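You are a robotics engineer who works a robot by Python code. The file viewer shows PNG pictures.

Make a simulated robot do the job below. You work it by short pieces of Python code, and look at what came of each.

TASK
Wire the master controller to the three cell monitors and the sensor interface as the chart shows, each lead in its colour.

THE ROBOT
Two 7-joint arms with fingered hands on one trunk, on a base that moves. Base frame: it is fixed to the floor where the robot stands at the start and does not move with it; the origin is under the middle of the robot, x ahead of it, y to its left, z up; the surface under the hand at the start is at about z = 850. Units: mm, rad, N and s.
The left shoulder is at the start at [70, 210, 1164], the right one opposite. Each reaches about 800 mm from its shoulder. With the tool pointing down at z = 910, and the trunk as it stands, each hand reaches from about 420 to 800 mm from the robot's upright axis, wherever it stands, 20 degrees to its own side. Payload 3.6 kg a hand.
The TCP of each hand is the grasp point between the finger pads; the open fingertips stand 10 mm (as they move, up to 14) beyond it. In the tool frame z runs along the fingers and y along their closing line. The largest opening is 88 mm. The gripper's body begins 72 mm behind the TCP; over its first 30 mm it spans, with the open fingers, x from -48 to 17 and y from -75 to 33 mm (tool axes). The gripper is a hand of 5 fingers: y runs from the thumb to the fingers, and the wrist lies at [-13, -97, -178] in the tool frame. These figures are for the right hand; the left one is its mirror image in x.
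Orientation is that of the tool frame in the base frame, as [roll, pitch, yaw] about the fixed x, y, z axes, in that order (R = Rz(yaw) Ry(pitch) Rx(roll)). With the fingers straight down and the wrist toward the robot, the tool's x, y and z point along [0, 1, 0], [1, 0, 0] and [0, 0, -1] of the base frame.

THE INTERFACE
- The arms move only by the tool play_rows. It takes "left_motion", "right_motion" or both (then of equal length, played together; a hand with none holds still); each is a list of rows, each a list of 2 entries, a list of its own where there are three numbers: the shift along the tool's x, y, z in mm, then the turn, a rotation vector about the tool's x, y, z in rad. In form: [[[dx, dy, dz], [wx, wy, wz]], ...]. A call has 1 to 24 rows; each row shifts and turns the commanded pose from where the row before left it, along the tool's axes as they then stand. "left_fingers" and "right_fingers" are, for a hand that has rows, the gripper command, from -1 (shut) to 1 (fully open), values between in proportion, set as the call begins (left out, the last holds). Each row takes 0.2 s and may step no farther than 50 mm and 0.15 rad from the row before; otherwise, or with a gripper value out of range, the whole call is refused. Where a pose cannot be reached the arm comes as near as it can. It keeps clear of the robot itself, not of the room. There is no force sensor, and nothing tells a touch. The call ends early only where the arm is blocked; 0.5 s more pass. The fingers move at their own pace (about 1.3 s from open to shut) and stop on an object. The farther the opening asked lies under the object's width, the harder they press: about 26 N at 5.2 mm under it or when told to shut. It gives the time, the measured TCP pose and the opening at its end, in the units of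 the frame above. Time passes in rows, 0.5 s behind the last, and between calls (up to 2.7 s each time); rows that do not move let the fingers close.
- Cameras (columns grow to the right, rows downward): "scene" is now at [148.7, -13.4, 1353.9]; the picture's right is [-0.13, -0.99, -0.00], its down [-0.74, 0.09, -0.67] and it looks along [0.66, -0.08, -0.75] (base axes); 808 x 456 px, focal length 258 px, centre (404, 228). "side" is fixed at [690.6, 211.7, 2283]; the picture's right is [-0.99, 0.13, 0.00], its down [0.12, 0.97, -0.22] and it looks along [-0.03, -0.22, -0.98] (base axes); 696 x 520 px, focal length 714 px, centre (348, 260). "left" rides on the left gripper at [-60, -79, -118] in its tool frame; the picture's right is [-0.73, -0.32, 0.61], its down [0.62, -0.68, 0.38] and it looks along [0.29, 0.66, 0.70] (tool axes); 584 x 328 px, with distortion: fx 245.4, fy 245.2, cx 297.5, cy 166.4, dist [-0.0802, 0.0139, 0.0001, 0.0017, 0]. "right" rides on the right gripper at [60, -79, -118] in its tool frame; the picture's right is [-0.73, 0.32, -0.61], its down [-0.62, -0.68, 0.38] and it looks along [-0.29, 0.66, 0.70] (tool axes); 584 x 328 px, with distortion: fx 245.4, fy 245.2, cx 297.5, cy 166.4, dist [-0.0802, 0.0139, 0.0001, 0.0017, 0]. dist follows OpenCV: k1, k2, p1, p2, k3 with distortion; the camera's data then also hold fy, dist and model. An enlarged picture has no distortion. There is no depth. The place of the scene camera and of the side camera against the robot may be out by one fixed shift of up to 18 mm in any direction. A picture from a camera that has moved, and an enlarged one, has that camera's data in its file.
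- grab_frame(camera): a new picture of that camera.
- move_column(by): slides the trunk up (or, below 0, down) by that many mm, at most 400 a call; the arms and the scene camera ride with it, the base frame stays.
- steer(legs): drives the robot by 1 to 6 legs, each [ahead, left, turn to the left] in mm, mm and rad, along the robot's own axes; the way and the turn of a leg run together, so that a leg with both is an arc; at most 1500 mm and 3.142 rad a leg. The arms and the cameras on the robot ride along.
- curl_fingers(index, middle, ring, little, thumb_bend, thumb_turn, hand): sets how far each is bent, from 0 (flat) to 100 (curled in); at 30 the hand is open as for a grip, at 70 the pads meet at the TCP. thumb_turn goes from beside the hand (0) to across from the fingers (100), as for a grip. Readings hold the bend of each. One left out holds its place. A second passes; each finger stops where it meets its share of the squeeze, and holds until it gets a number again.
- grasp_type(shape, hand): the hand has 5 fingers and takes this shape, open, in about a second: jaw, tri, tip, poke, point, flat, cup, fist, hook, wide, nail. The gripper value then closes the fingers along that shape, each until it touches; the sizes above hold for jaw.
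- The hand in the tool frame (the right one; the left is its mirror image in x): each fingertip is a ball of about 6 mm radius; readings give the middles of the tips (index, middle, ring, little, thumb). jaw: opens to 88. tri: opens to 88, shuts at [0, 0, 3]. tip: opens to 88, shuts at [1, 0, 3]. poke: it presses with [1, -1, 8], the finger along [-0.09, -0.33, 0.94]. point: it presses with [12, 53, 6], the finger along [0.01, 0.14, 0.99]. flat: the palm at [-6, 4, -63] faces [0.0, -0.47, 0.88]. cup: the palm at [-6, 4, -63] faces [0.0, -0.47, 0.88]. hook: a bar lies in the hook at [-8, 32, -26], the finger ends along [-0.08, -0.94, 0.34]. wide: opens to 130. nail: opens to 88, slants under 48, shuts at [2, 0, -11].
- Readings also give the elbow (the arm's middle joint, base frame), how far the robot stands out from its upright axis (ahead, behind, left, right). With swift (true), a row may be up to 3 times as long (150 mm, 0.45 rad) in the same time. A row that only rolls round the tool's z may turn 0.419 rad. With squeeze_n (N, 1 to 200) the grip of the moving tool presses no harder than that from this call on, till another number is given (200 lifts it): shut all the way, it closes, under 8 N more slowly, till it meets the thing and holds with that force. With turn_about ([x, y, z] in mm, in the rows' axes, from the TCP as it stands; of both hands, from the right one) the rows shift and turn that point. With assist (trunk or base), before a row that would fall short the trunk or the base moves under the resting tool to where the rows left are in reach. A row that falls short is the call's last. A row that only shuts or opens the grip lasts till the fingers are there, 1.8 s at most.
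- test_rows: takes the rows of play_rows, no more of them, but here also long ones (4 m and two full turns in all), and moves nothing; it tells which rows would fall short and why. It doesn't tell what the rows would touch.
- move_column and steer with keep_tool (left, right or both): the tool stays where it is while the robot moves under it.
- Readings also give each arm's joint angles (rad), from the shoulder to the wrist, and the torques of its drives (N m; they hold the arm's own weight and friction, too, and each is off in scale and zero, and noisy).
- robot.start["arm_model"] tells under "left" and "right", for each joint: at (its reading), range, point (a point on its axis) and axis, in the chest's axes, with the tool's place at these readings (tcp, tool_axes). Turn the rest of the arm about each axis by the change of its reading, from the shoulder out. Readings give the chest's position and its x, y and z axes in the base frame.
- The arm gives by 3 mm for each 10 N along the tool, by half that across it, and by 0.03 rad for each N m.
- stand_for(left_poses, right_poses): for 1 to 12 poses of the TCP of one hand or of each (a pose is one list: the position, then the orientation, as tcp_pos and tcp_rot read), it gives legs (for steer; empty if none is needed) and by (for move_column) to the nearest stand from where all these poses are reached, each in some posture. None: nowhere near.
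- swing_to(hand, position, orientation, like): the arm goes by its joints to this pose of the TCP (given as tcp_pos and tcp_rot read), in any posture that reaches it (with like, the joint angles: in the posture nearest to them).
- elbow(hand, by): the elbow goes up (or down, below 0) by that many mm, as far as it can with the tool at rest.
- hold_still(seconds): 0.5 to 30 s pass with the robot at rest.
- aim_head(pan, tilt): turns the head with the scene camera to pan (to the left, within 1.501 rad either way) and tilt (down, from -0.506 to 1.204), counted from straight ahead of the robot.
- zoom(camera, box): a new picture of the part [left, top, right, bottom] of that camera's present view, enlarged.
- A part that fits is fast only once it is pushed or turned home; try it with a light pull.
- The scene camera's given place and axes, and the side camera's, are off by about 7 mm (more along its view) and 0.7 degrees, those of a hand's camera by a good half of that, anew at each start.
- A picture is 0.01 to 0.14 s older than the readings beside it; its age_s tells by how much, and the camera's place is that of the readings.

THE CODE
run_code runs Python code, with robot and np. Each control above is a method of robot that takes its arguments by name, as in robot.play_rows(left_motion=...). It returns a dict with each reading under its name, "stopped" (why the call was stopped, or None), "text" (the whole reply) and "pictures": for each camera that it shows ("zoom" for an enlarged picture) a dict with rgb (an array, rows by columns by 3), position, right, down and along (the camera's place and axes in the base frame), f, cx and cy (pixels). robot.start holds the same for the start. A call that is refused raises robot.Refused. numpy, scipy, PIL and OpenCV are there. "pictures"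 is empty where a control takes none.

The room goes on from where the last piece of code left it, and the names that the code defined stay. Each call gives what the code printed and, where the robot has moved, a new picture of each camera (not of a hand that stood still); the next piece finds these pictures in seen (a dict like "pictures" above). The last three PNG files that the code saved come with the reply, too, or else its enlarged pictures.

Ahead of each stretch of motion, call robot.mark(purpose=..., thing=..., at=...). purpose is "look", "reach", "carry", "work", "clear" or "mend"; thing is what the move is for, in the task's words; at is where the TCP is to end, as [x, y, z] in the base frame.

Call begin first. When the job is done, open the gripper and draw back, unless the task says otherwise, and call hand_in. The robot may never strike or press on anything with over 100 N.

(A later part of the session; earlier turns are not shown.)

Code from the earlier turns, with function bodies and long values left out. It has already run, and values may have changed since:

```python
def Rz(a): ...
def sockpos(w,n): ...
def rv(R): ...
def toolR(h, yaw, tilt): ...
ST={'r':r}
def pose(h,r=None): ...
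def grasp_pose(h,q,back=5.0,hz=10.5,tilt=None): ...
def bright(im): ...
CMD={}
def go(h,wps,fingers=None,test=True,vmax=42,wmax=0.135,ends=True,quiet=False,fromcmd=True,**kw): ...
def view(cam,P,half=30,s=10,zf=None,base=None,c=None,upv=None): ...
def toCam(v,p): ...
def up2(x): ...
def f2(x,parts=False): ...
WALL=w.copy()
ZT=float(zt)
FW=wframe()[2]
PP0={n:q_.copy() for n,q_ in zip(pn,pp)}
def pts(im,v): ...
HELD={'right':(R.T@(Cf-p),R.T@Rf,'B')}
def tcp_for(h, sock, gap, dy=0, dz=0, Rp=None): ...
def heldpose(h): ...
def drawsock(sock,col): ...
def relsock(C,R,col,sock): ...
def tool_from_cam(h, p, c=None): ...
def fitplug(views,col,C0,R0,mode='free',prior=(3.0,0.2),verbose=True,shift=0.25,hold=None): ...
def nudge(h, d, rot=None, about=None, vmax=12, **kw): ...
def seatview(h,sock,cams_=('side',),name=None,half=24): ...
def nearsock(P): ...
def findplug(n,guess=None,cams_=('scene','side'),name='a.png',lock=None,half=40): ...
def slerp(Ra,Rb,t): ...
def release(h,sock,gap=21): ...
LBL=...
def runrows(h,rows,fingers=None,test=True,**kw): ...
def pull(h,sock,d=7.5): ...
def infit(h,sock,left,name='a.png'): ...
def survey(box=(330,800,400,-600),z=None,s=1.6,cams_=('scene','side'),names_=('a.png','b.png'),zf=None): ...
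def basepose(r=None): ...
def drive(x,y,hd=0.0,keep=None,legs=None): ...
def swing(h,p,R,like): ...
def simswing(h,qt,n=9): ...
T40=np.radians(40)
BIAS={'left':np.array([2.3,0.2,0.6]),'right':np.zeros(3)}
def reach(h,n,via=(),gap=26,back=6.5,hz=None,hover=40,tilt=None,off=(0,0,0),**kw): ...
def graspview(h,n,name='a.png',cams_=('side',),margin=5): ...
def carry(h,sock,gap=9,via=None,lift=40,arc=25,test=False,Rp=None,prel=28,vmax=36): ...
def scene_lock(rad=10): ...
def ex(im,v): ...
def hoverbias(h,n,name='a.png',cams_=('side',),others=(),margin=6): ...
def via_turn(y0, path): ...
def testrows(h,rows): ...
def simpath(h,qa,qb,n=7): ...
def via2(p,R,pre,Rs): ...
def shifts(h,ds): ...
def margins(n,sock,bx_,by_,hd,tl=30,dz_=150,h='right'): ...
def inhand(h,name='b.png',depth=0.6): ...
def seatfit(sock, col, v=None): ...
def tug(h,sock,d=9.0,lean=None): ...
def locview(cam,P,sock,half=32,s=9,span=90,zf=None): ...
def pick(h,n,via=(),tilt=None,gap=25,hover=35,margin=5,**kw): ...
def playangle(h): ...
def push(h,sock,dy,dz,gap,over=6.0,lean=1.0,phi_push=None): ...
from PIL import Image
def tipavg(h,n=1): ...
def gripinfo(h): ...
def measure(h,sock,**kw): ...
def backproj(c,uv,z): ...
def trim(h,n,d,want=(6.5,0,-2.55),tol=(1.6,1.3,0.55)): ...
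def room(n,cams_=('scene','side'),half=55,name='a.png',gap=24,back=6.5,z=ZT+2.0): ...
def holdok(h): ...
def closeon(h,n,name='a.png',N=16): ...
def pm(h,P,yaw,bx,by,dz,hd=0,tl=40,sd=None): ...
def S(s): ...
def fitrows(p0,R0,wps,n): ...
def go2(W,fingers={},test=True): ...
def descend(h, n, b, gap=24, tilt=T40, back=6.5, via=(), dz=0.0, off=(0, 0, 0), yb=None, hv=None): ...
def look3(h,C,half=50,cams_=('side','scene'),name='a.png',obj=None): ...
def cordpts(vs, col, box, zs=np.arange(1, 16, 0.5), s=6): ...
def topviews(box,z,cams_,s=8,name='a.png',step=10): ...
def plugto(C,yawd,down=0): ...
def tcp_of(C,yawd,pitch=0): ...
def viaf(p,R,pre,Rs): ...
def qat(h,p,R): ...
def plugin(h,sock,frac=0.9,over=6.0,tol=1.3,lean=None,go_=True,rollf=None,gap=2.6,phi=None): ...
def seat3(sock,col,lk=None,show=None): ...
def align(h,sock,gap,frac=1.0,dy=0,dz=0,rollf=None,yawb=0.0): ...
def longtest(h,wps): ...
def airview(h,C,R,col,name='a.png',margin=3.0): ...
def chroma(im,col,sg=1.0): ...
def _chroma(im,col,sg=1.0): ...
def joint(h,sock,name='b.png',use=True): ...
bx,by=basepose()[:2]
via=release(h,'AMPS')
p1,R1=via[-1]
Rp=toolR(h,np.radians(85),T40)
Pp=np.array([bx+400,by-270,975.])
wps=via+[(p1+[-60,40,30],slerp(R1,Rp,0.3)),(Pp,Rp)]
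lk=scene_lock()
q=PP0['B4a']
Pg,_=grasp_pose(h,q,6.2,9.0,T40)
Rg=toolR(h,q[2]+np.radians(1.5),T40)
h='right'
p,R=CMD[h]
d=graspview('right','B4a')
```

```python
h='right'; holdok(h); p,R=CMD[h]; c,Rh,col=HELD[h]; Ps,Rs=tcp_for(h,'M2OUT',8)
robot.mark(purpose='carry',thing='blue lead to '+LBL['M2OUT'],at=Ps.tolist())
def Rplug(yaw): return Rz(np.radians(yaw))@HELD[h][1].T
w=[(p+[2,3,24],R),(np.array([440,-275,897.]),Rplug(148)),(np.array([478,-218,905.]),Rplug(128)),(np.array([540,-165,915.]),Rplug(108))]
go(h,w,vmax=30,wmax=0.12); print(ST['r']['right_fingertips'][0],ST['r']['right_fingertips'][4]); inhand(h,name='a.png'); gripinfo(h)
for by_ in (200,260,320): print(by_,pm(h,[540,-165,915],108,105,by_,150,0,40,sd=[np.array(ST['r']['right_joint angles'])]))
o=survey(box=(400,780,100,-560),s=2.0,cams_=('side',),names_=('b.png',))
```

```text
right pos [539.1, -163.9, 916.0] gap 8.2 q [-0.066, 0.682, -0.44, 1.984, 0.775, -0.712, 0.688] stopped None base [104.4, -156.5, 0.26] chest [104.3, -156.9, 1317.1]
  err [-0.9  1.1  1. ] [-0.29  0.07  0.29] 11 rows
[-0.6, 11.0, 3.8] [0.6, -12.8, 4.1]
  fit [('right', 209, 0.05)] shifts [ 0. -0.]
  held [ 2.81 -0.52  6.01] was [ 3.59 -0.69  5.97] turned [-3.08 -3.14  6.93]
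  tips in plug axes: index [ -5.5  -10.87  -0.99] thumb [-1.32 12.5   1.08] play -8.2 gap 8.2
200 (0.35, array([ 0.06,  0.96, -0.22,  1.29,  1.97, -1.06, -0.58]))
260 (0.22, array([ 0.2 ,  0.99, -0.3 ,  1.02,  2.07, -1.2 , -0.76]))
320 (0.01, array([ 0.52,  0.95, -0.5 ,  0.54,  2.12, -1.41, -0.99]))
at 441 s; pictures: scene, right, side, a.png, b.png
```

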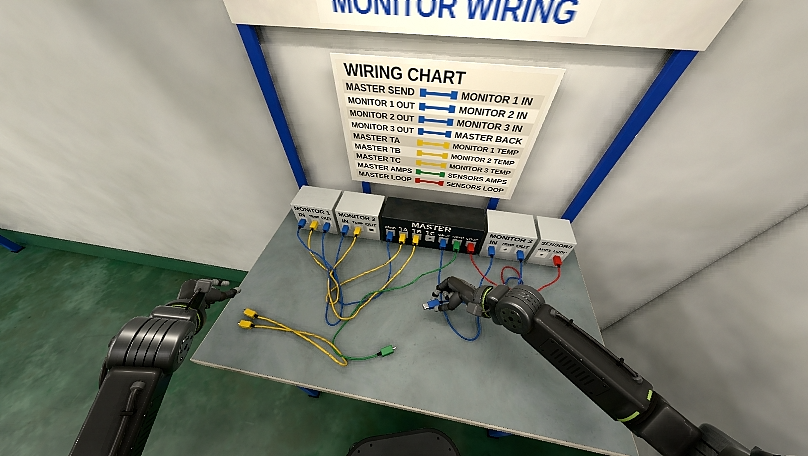

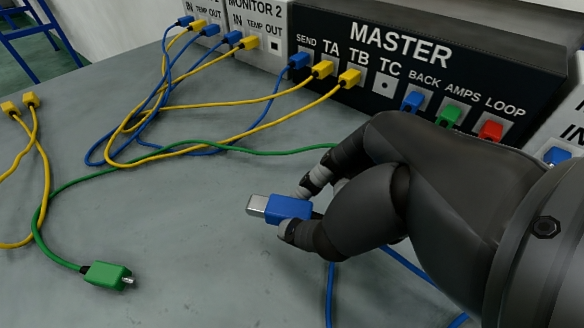

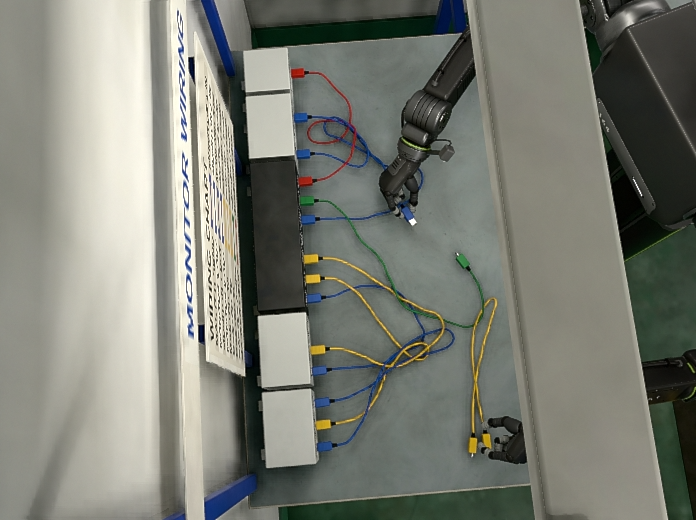

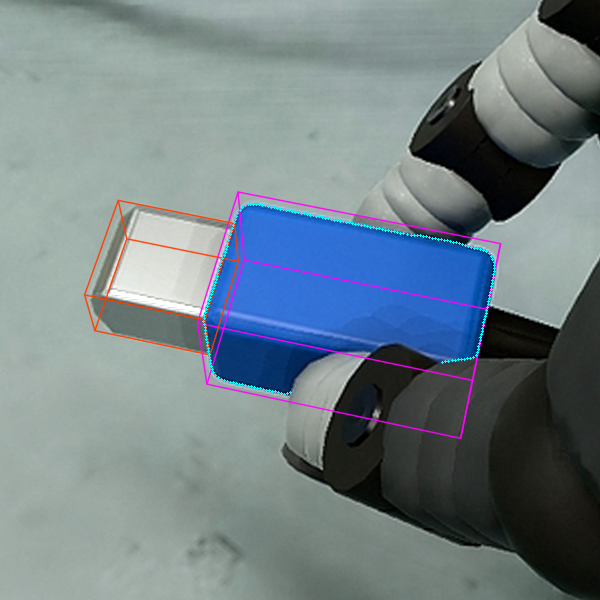

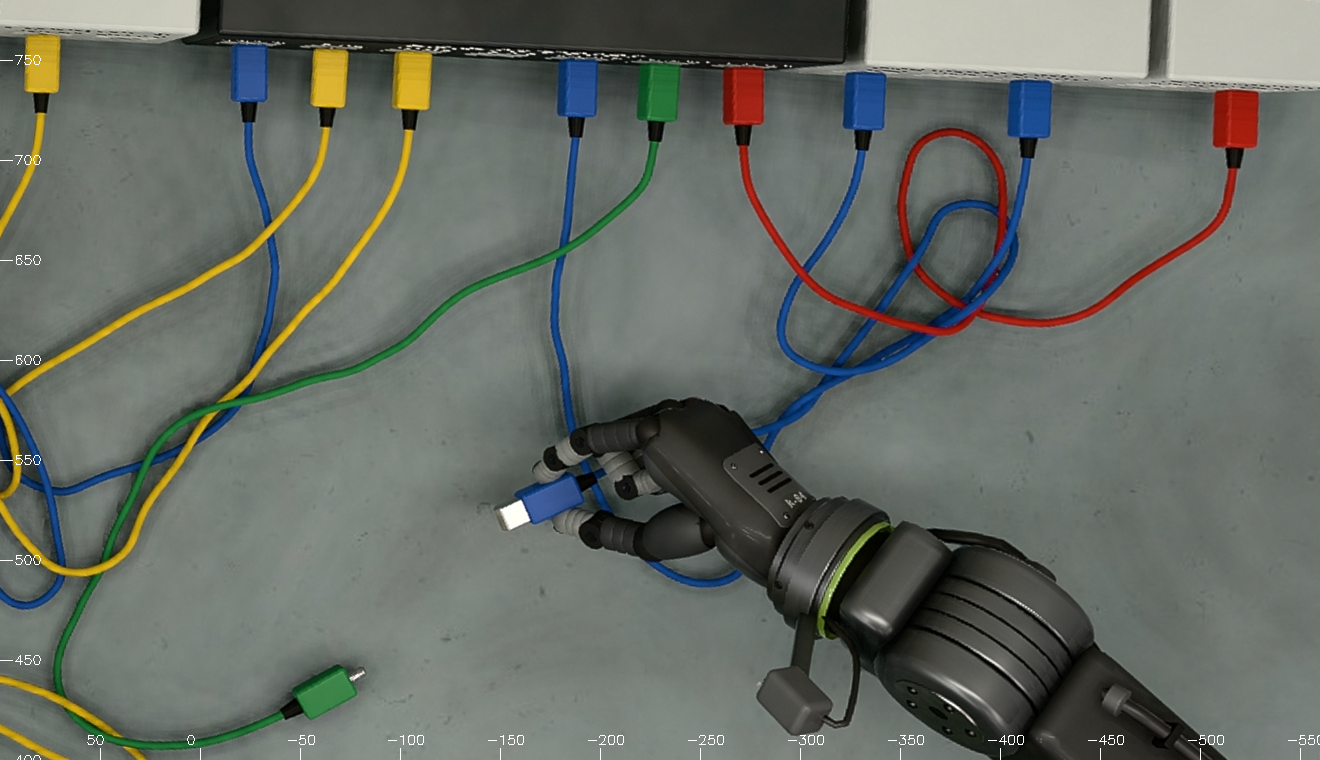

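```python
drive(105,200,0,keep='right'); CMD['left']=pose('left'); print(pose('right')[0]-CMD['right'][0],ST['r']['right_joint angles']); CMD['right']=pose('right')
h='right'; p,R=CMD[h]; Rsq=lambda yaw: toolR(h,np.radians(yaw),T40)
go(h,[(np.array([590,-95,925.]),Rsq(92)),(np.array([625,-40,928.]),Rsq(84))],vmax=26)
print(ST['r']['right_fingertips'][0],ST['r']['right_fingertips'][4]); inhand(h,name='a.png'); gripinfo(h)
o=survey(box=(400,780,100,-560),s=2.0,cams_=('side','scene'),names_=('b.png','c.png'))
```

```text
base [105.8 189.4] heading 0.02 stopped None
   left reading-cmd [ 0.32  2.52 -0.2 ]
[ 0.6 -7.7  0.6] [0.065, 0.983, -0.246, 1.319, 1.962, -1.033, -0.543]
right pos [625.8, -40.5, 928.0] gap 11.8 q [0.194, 0.848, -0.489, 1.658, 1.152, -0.569, 0.548] stopped None base [105.8, 189.4, -0.001] chest [106.9, 189.6, 1314.9]
  err [ 0.8 -0.5  0. ] [-0.09 -0.19 -0.  ] 7 rows
[0.4, 11.3, 3.6] [0.3, -12.5, 2.6]
  fit [('right', 200, 0.05)] shifts [ 0. -0.]
  held [ 2.79 -0.03  6.03] was [ 2.81 -0.52  6.01] turned [ 3.72 -0.77 -7.  ]
  tips in plug axes: index [ -3.43 -11.31   0.57] thumb [-3.93 12.49  1.38] play -0.4 gap 11.8
at 452 s; pictures: scene, right, left, side, a.png, b.png, c.png
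```

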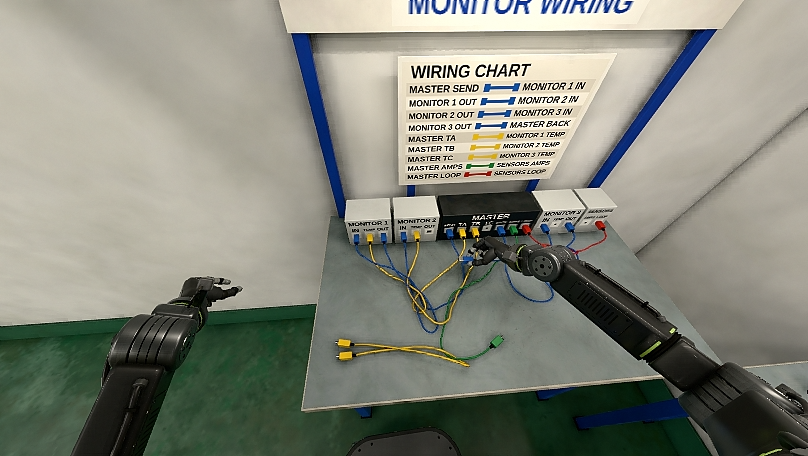

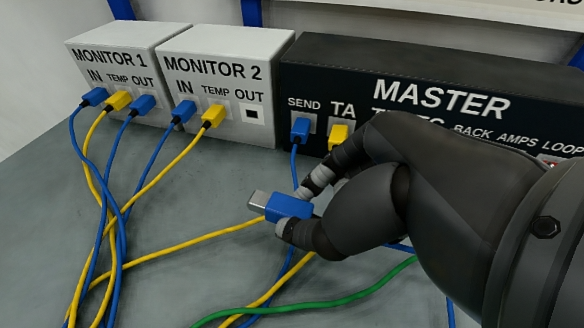

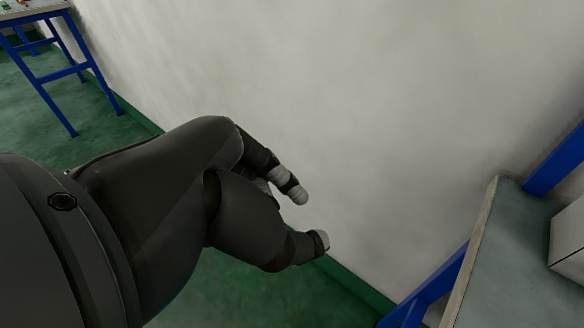

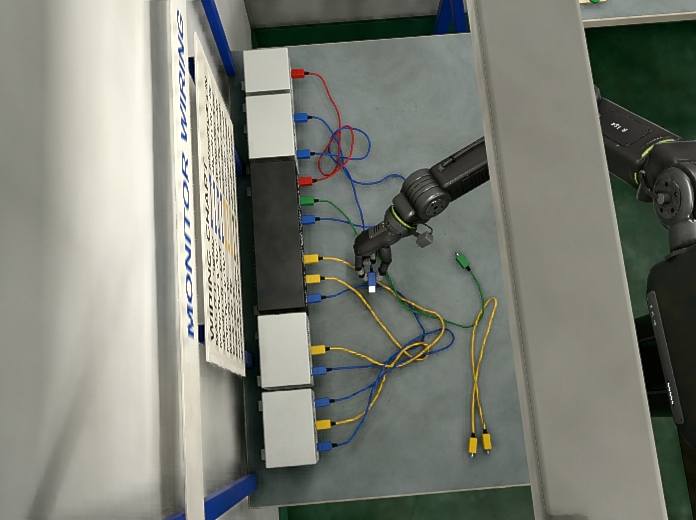

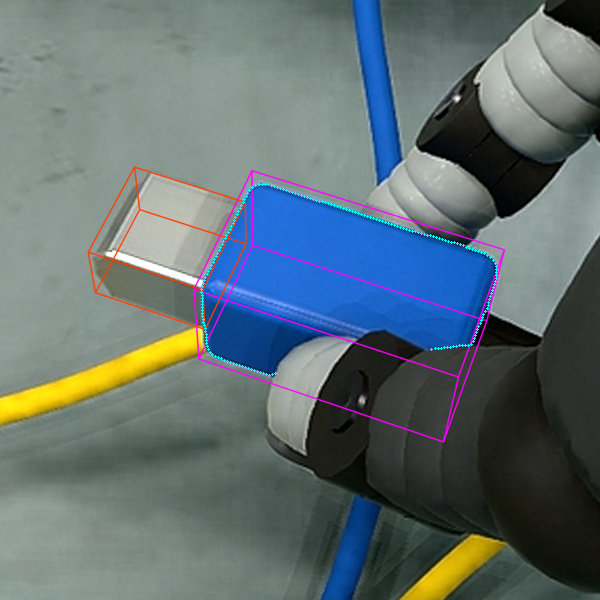

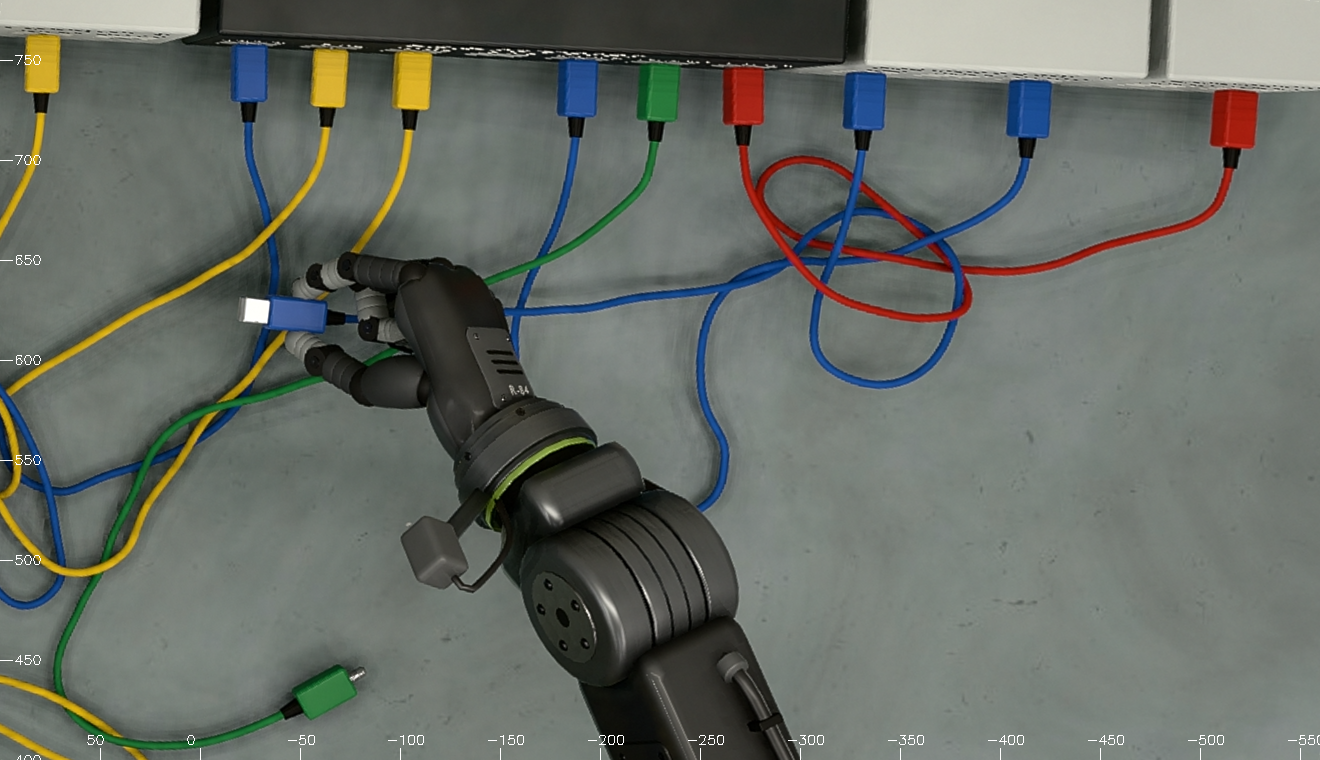

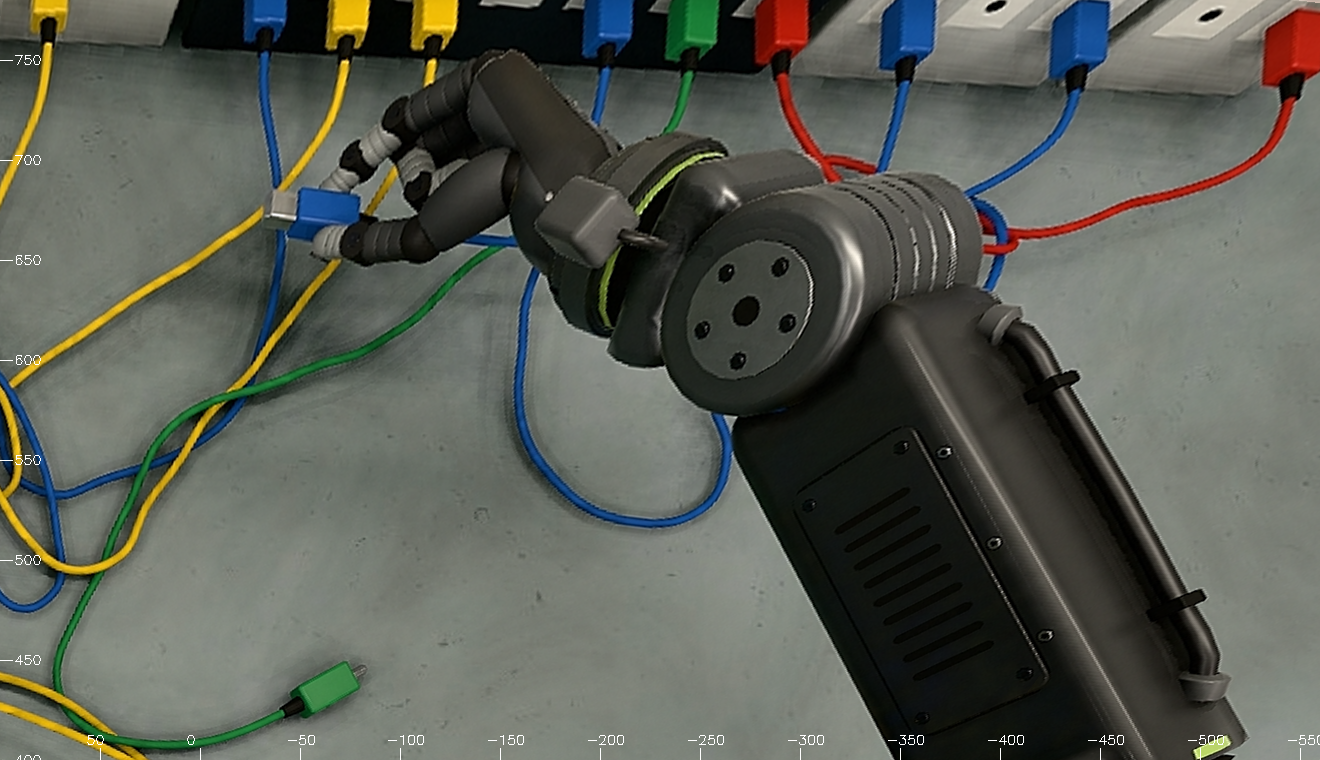

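```python
h='right'; holdok(h)
go(h,[(np.array([660,45,928.]),Rsq(84))],vmax=20)
print(ST['r']['right_fingertips'][0],ST['r']['right_fingertips'][4],ST['r']['right_joint torques']); inhand(h,name='a.png'); gripinfo(h)
o=survey(box=(500,780,130,-530),s=2.0,cams_=('side',),names_=('b.png',))
```

```text
right pos [659.5, 47.1, 928.2] gap 11.9 q [0.321, 0.604, -0.55, 1.607, 0.84, -0.682, 0.735] stopped None base [105.8, 189.3, -0.001] chest [107.1, 189.8, 1314.9]
  err [-0.5  2.1  0.2] [-0.09 -0.19 -0.  ] 6 rows
[1.3, 12.0, 2.7] [1.3, -12.5, 2.0] [8.54, 3.16, 3.52, 3.86, 0.32, 0.74, 0.15]
  fit [('right', 192, 0.05)] shifts [ 0. -0.]
  held [2.5  0.1  5.86] was [ 2.79 -0.03  6.03] turned [0.91 0.79 0.21]
  tips in plug axes: index [ -2.96 -11.84   2.01] thumb [-3.12 12.67  2.23] play -0.0 gap 11.9
at 456 s; pictures: scene, right, side, a.png, b.png
```

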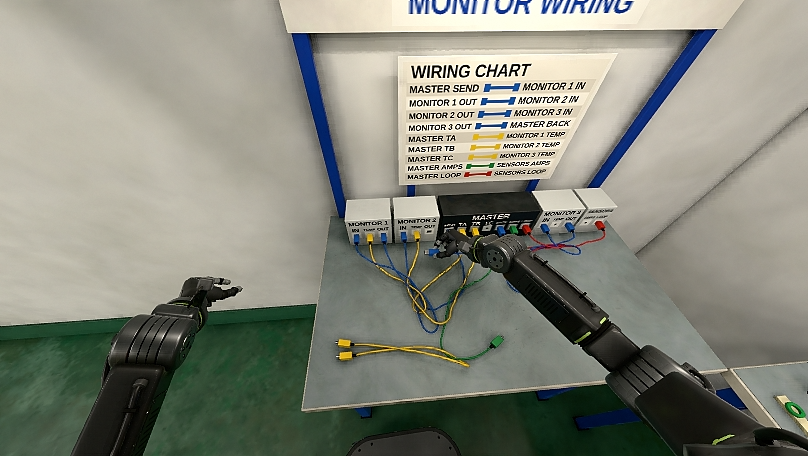

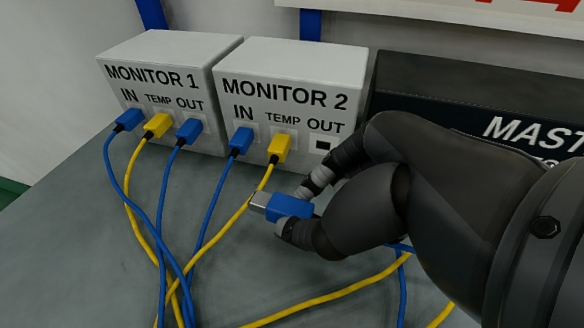

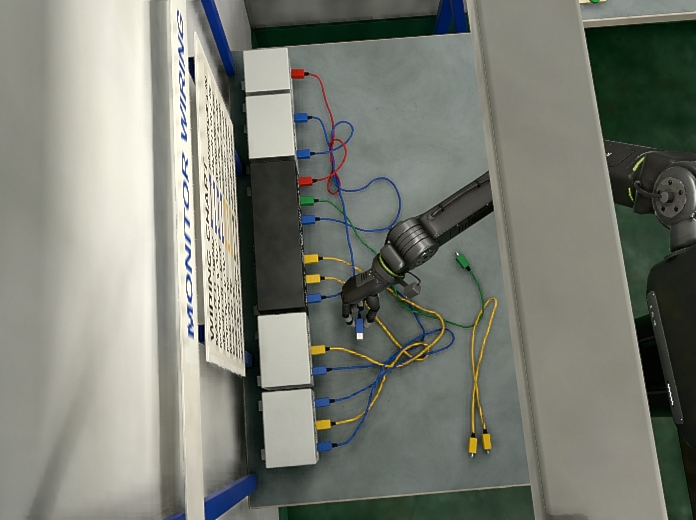

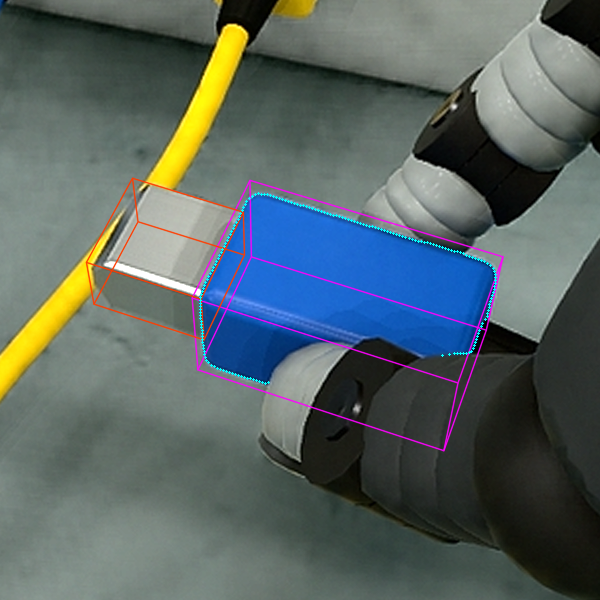

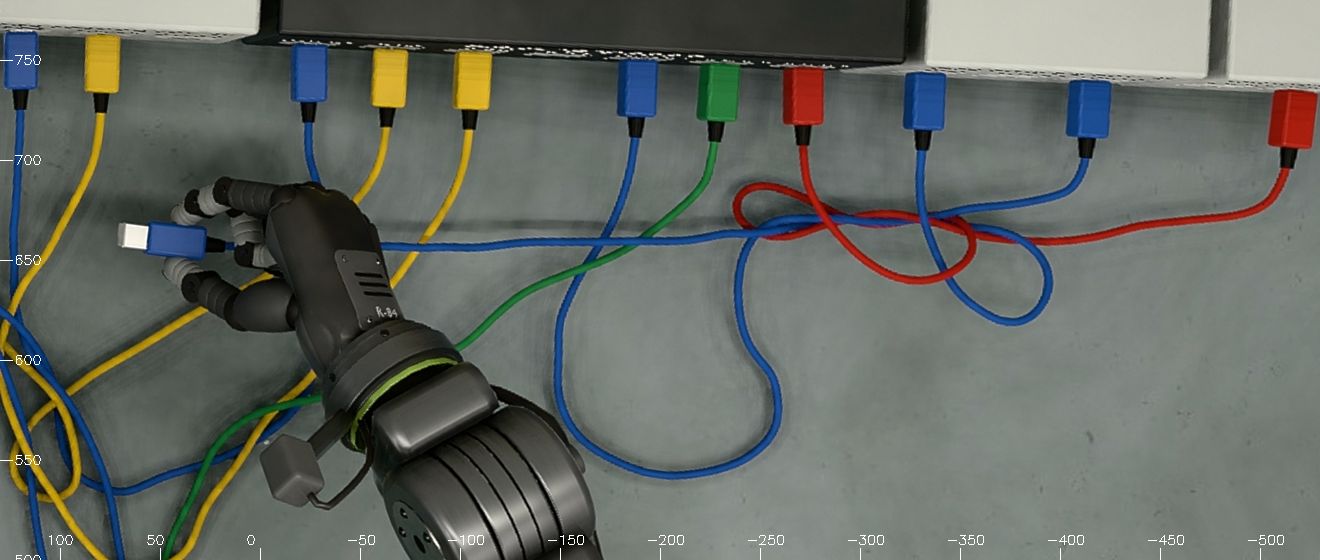

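```python
topviews((600,720,-215,-425),35,('side',),s=7,name='a.png',step=50)
lk=scene_lock(); Cm=np.array([665,-320,ZT+35]); v2=view('scene',Cm,90,6,base=lk[0],c=lk[1]); Image.fromarray(bright(v2['rgb'])).save('b.png')
v3=view('left',np.array([660,-150,900.]),200,2.5); Image.fromarray(bright(v3['rgb'])).save('c.png') if False else None
```

```text
scene feats 36 rms 0.06 corr [ 0.09  0.05 -0.3 ] [-0.   -0.01 -0.01]
at 463 s; pictures: a.png, b.png
```

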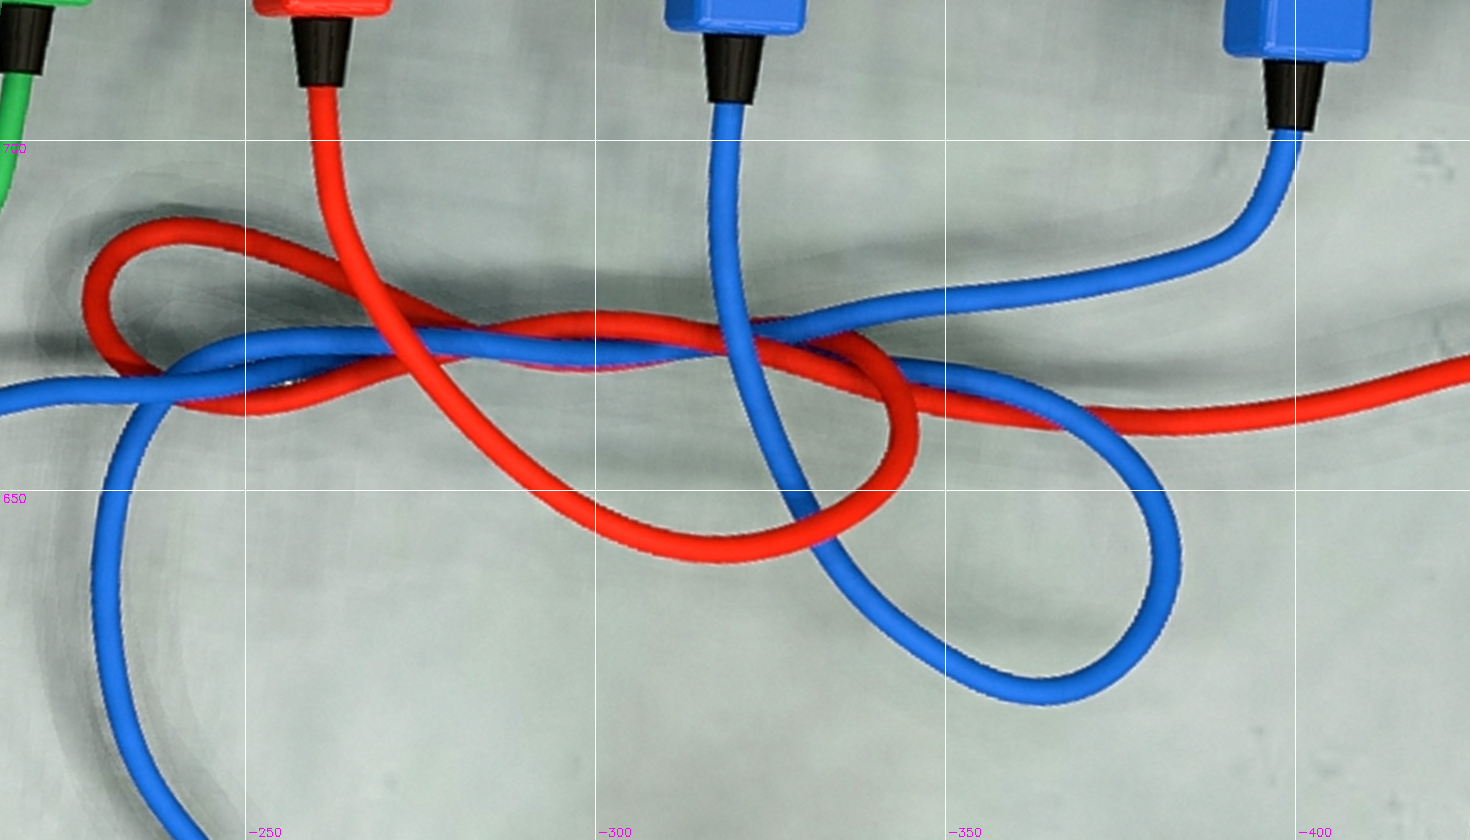

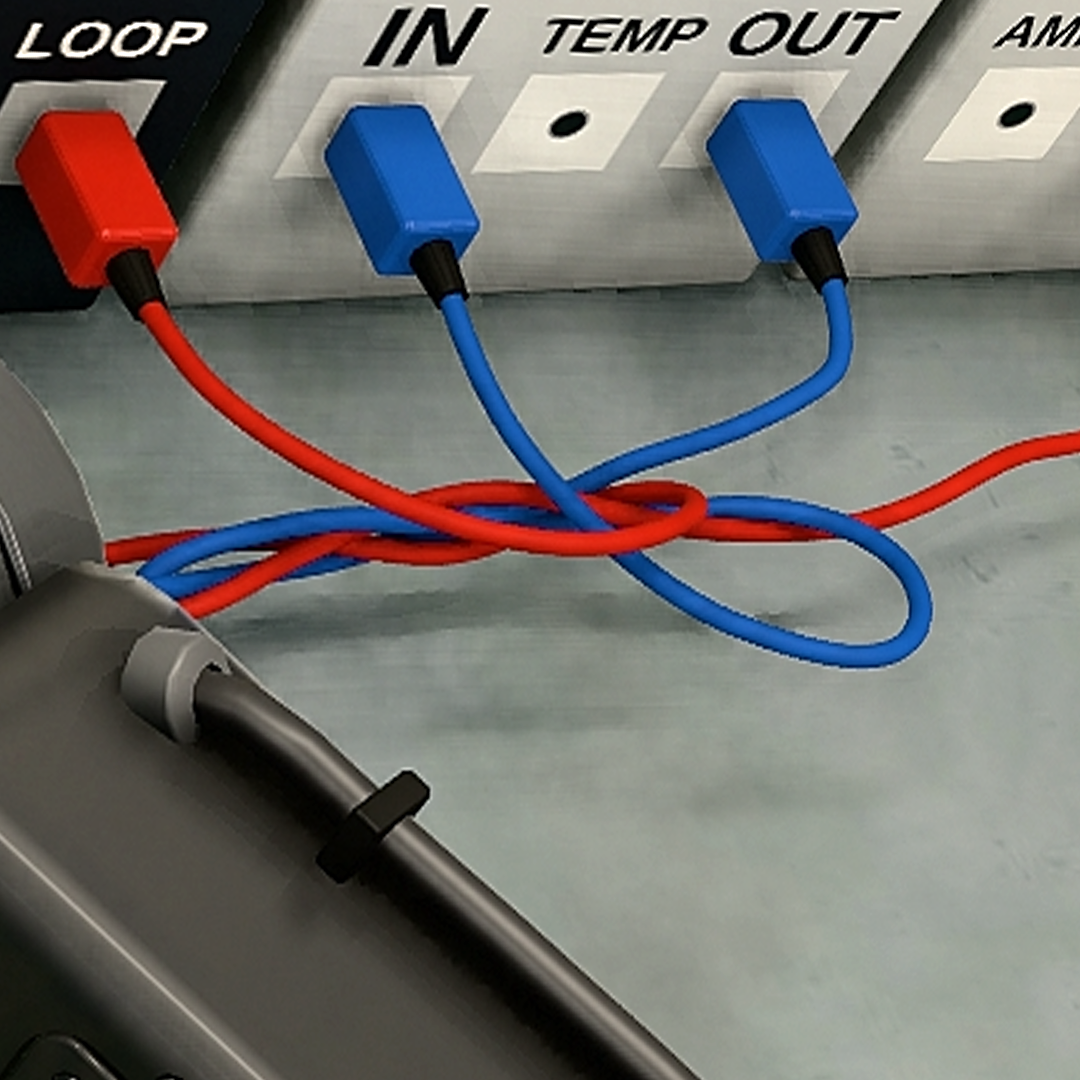

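```python
findplug('Gb',name='a.png',lock=lk)
qn=np.array(ST['r']['right_joint angles'])
for bx_ in (90,110):
  for by_ in (490,520,550):
    q=PP0['Gb']
    print(bx_,by_,pm('right',[660,45,928],84,bx_,by_,150,0,40,sd=[qn,np.array([0.5,0.9,-0.9,1.2,1.5,-0.6,0.3])])[0],pm('right',sockpos(WALL,'M2OUT')-FW*16,-3,bx_,by_,150,0,40)[0],pm('right',[q[0],q[1],860],np.degrees(q[2])+2,bx_,by_,150,0,40)[0])
```

```text
fit [('scene', 234, 0.1), ('side', 239, 0.04)] shifts [ 0.11 -0.15  0.12  0.03]
Gb [434.58 -61.61 857.38] yaw -61.5 | free fit [434.61 -61.91 856.24] [-61.61   1.01   0.64]
90 490 0.4 0.54 0.19
90 520 -1.0 0.59 0.25
90 550 -1.0 0.65 0.33
110 490 0.43 0.52 0.18
110 520 0.33 0.58 0.24
110 550 -1.0 0.63 0.31
at 463 s; pictures: a.png
```

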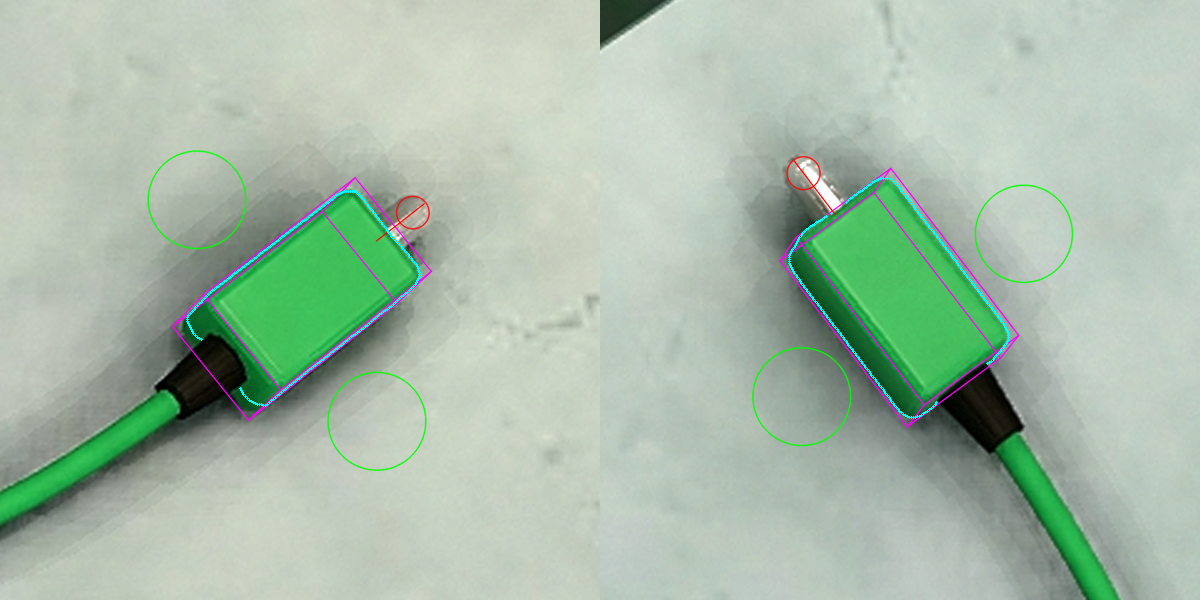

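```python
h='right'
drive(108,482,0,keep='right'); print(pose('right')[0]-CMD['right'][0],ST['r']['right_joint angles']); CMD['right']=pose('right'); CMD['left']=pose('left')
inhand(h,name='a.png'); gripinfo(h)
y=pose(h)[0][1]; b=basepose(); t=np.array(ST['r']['right_fingertips'])
assert abs(playangle(h))<9 and np.linalg.norm(t[0]-t[4])>20
drive(108,b[1]+(112-y),0); CMD['right']=pose('right'); CMD['left']=pose('left'); print(CMD['right'][0])
inhand(h,name='a.png'); gripinfo(h)
o=survey(box=(500,780,180,-530),s=2.0,cams_=('side',),names_=('b.png',))
```

```text
base [106.3 484.8] heading 0.25 stopped None
   left reading-cmd [ 0.71 -2.18 -0.2 ]
[ 1.1  5.5 -0.1] [0.445, 0.836, -0.278, 0.876, 1.805, -0.951, -0.403]
  fit [('right', 184, 0.05)] shifts [ 0. -0.]
  held [1.22 0.18 5.63] was [2.5  0.1  5.86] turned [1.19 0.91 0.5 ]
  tips in plug axes: index [ -2.19 -10.72   1.79] thumb [-1.88 12.82  2.51] play 0.3 gap 10.7
base [107.9 542.7] heading 0.23 stopped None
   left reading-cmd [1.8  3.04 0.8 ]
   right reading-cmd [ 3.13  1.47 -0.6 ]
[665.7 109.7 927.3]
  fit [('right', 160, 0.06)] shifts [0. 0.]
  held [ 1.9  -0.16  5.49] was [1.22 0.18 5.63] turned [-0.41 -0.57  0.73]
  tips in plug axes: index [ -1.16 -10.68   1.91] thumb [-0.99 13.71  1.04] play -0.5 gap 10.8
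at 473 s; pictures: scene, right, left, side, a.png, b.png
```

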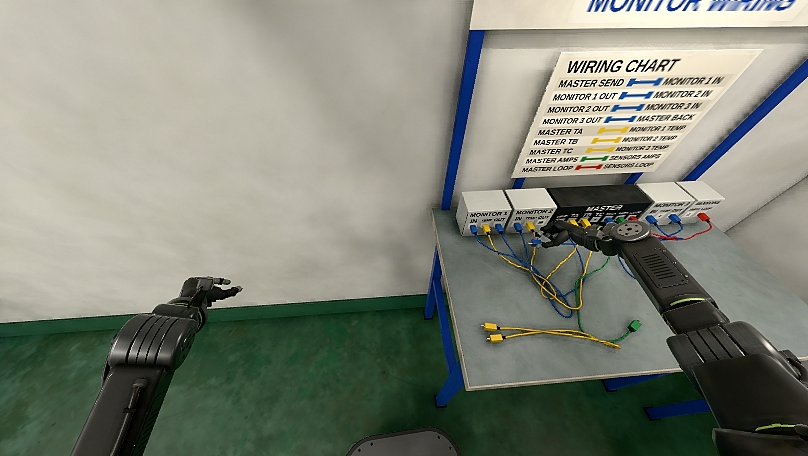

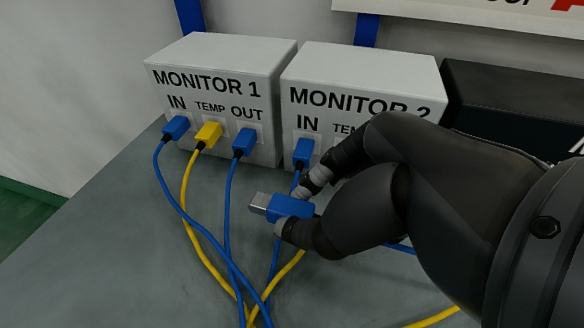

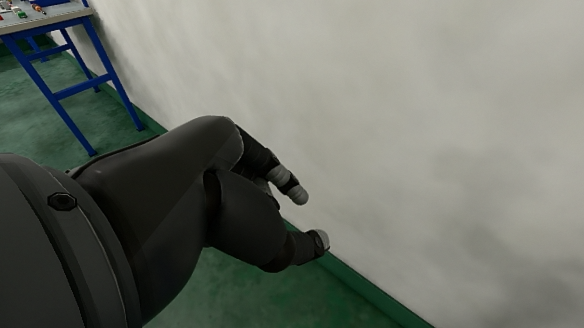

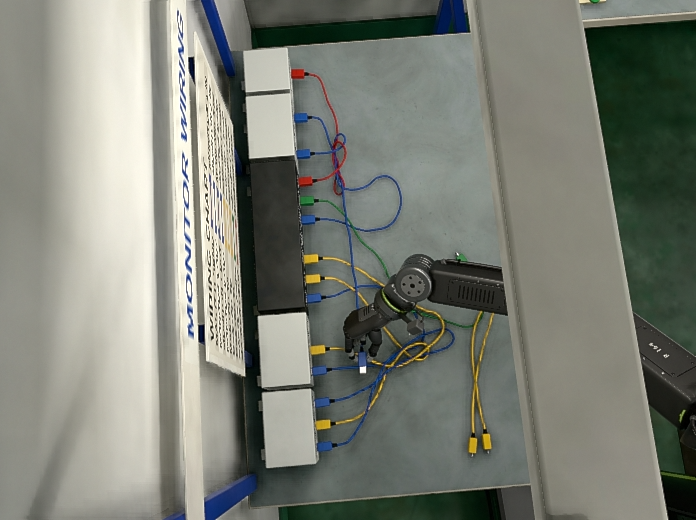

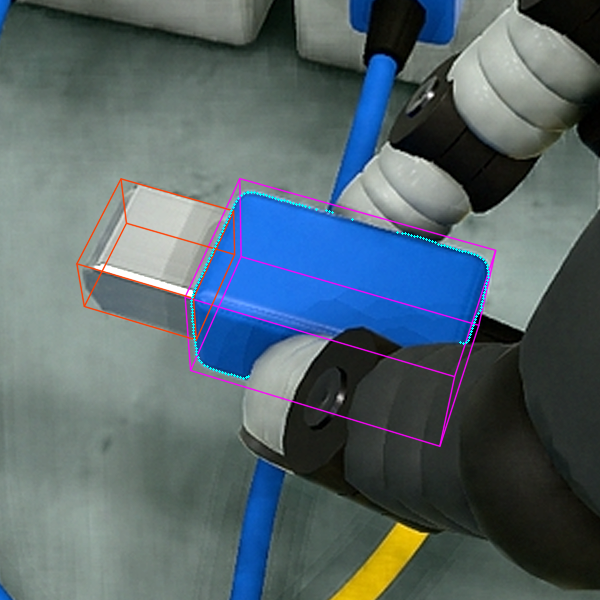

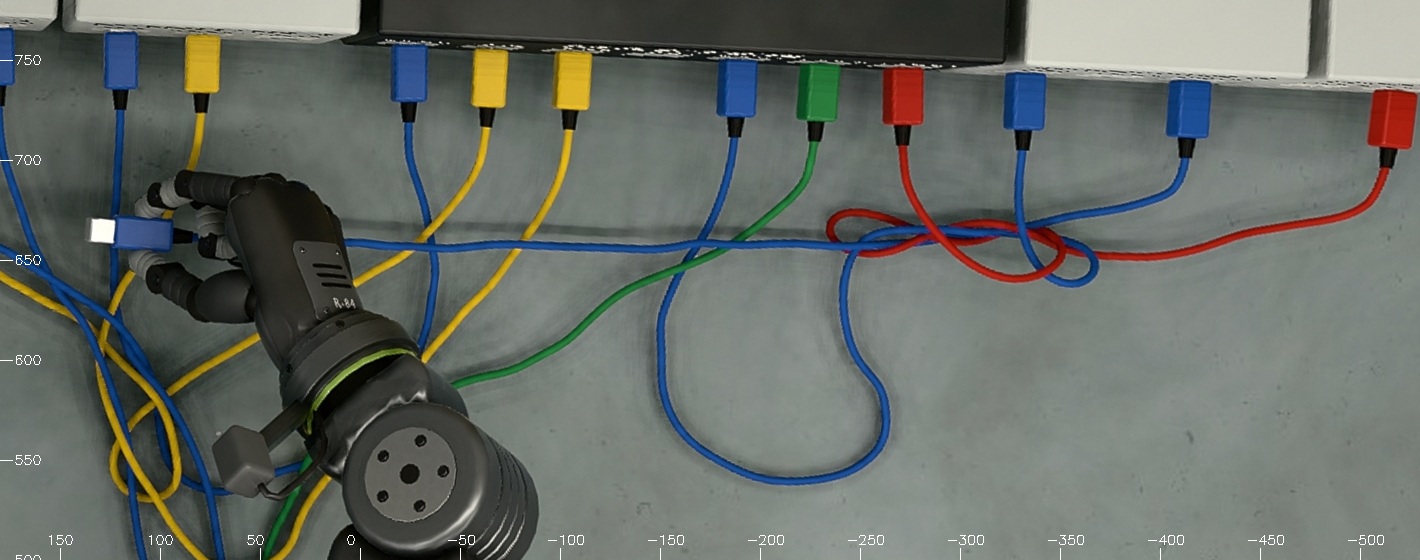

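```python
h='right'
def via(p,R,pre,Rs): return [(np.array([668,84,924.]),slerp(R,Rs,0.25)),(np.array([674,58,917.]),slerp(R,Rs,0.65))]
BIAS['right']=np.array([0.8,0.8,1.0])
rows=carry(h,'M2OUT',gap=8,via=via,prel=20,vmax=26,test=True); runrows(h,rows)
e,a=measure(h,'M2OUT',prior=(1.2,0.14),margin=3.5,depth=0.5)
print(ST['r']['right_fingertips'][0],ST['r']['right_fingertips'][4]); e,a=joint(h,'M2OUT')
```

```text
right pos [717.1, 46.4, 904.3] gap 10.9 q [0.428, 0.41, -0.014, 1.091, -0.375, -0.993, 1.934] stopped None base [107.9, 542.7, 0.002] chest [110.7, 546.1, 1316.8]
   right wall feats 8 8 rms 0.08 corr [-0.23  1.41 -0.18] [ 0.   -0.22 -0.01]
  as held: [-9.32  0.91  1.15] [ 0.04 -0.16 -0.06]
  fit [('right', 133, 0.06)] shifts [-0. -0.]
  TIP vs socket [-9.92  4.46  0.96] ypr [ 6.29  0.16 -6.33] | moved in hand [-0.37 -0.59 -0.25] turned [-6.26 -0.02  6.26]
  tips in plug axes: index [ -3.   -10.76   1.05] thumb [-0.   12.6   1.37] play -9.3 gap 10.9
[1.5, 10.2, 2.8] [0.3, -13.3, 3.9]
  fit [('right', 133, 0.05), ('side', 163, 0.1)] shifts [-0.11  0.02  0.09 -0.06]
  JOINT tip vs socket [-9.84  5.21  1.66] ypr [ 7.66 -0.98 -6.58]
  tips in plug axes: index [ -3.38 -10.77   0.91] thumb [ 0.13 12.52  1.26] play -10.4 gap 10.9
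at 477 s; pictures: scene, right, side, a.png, b.png
```

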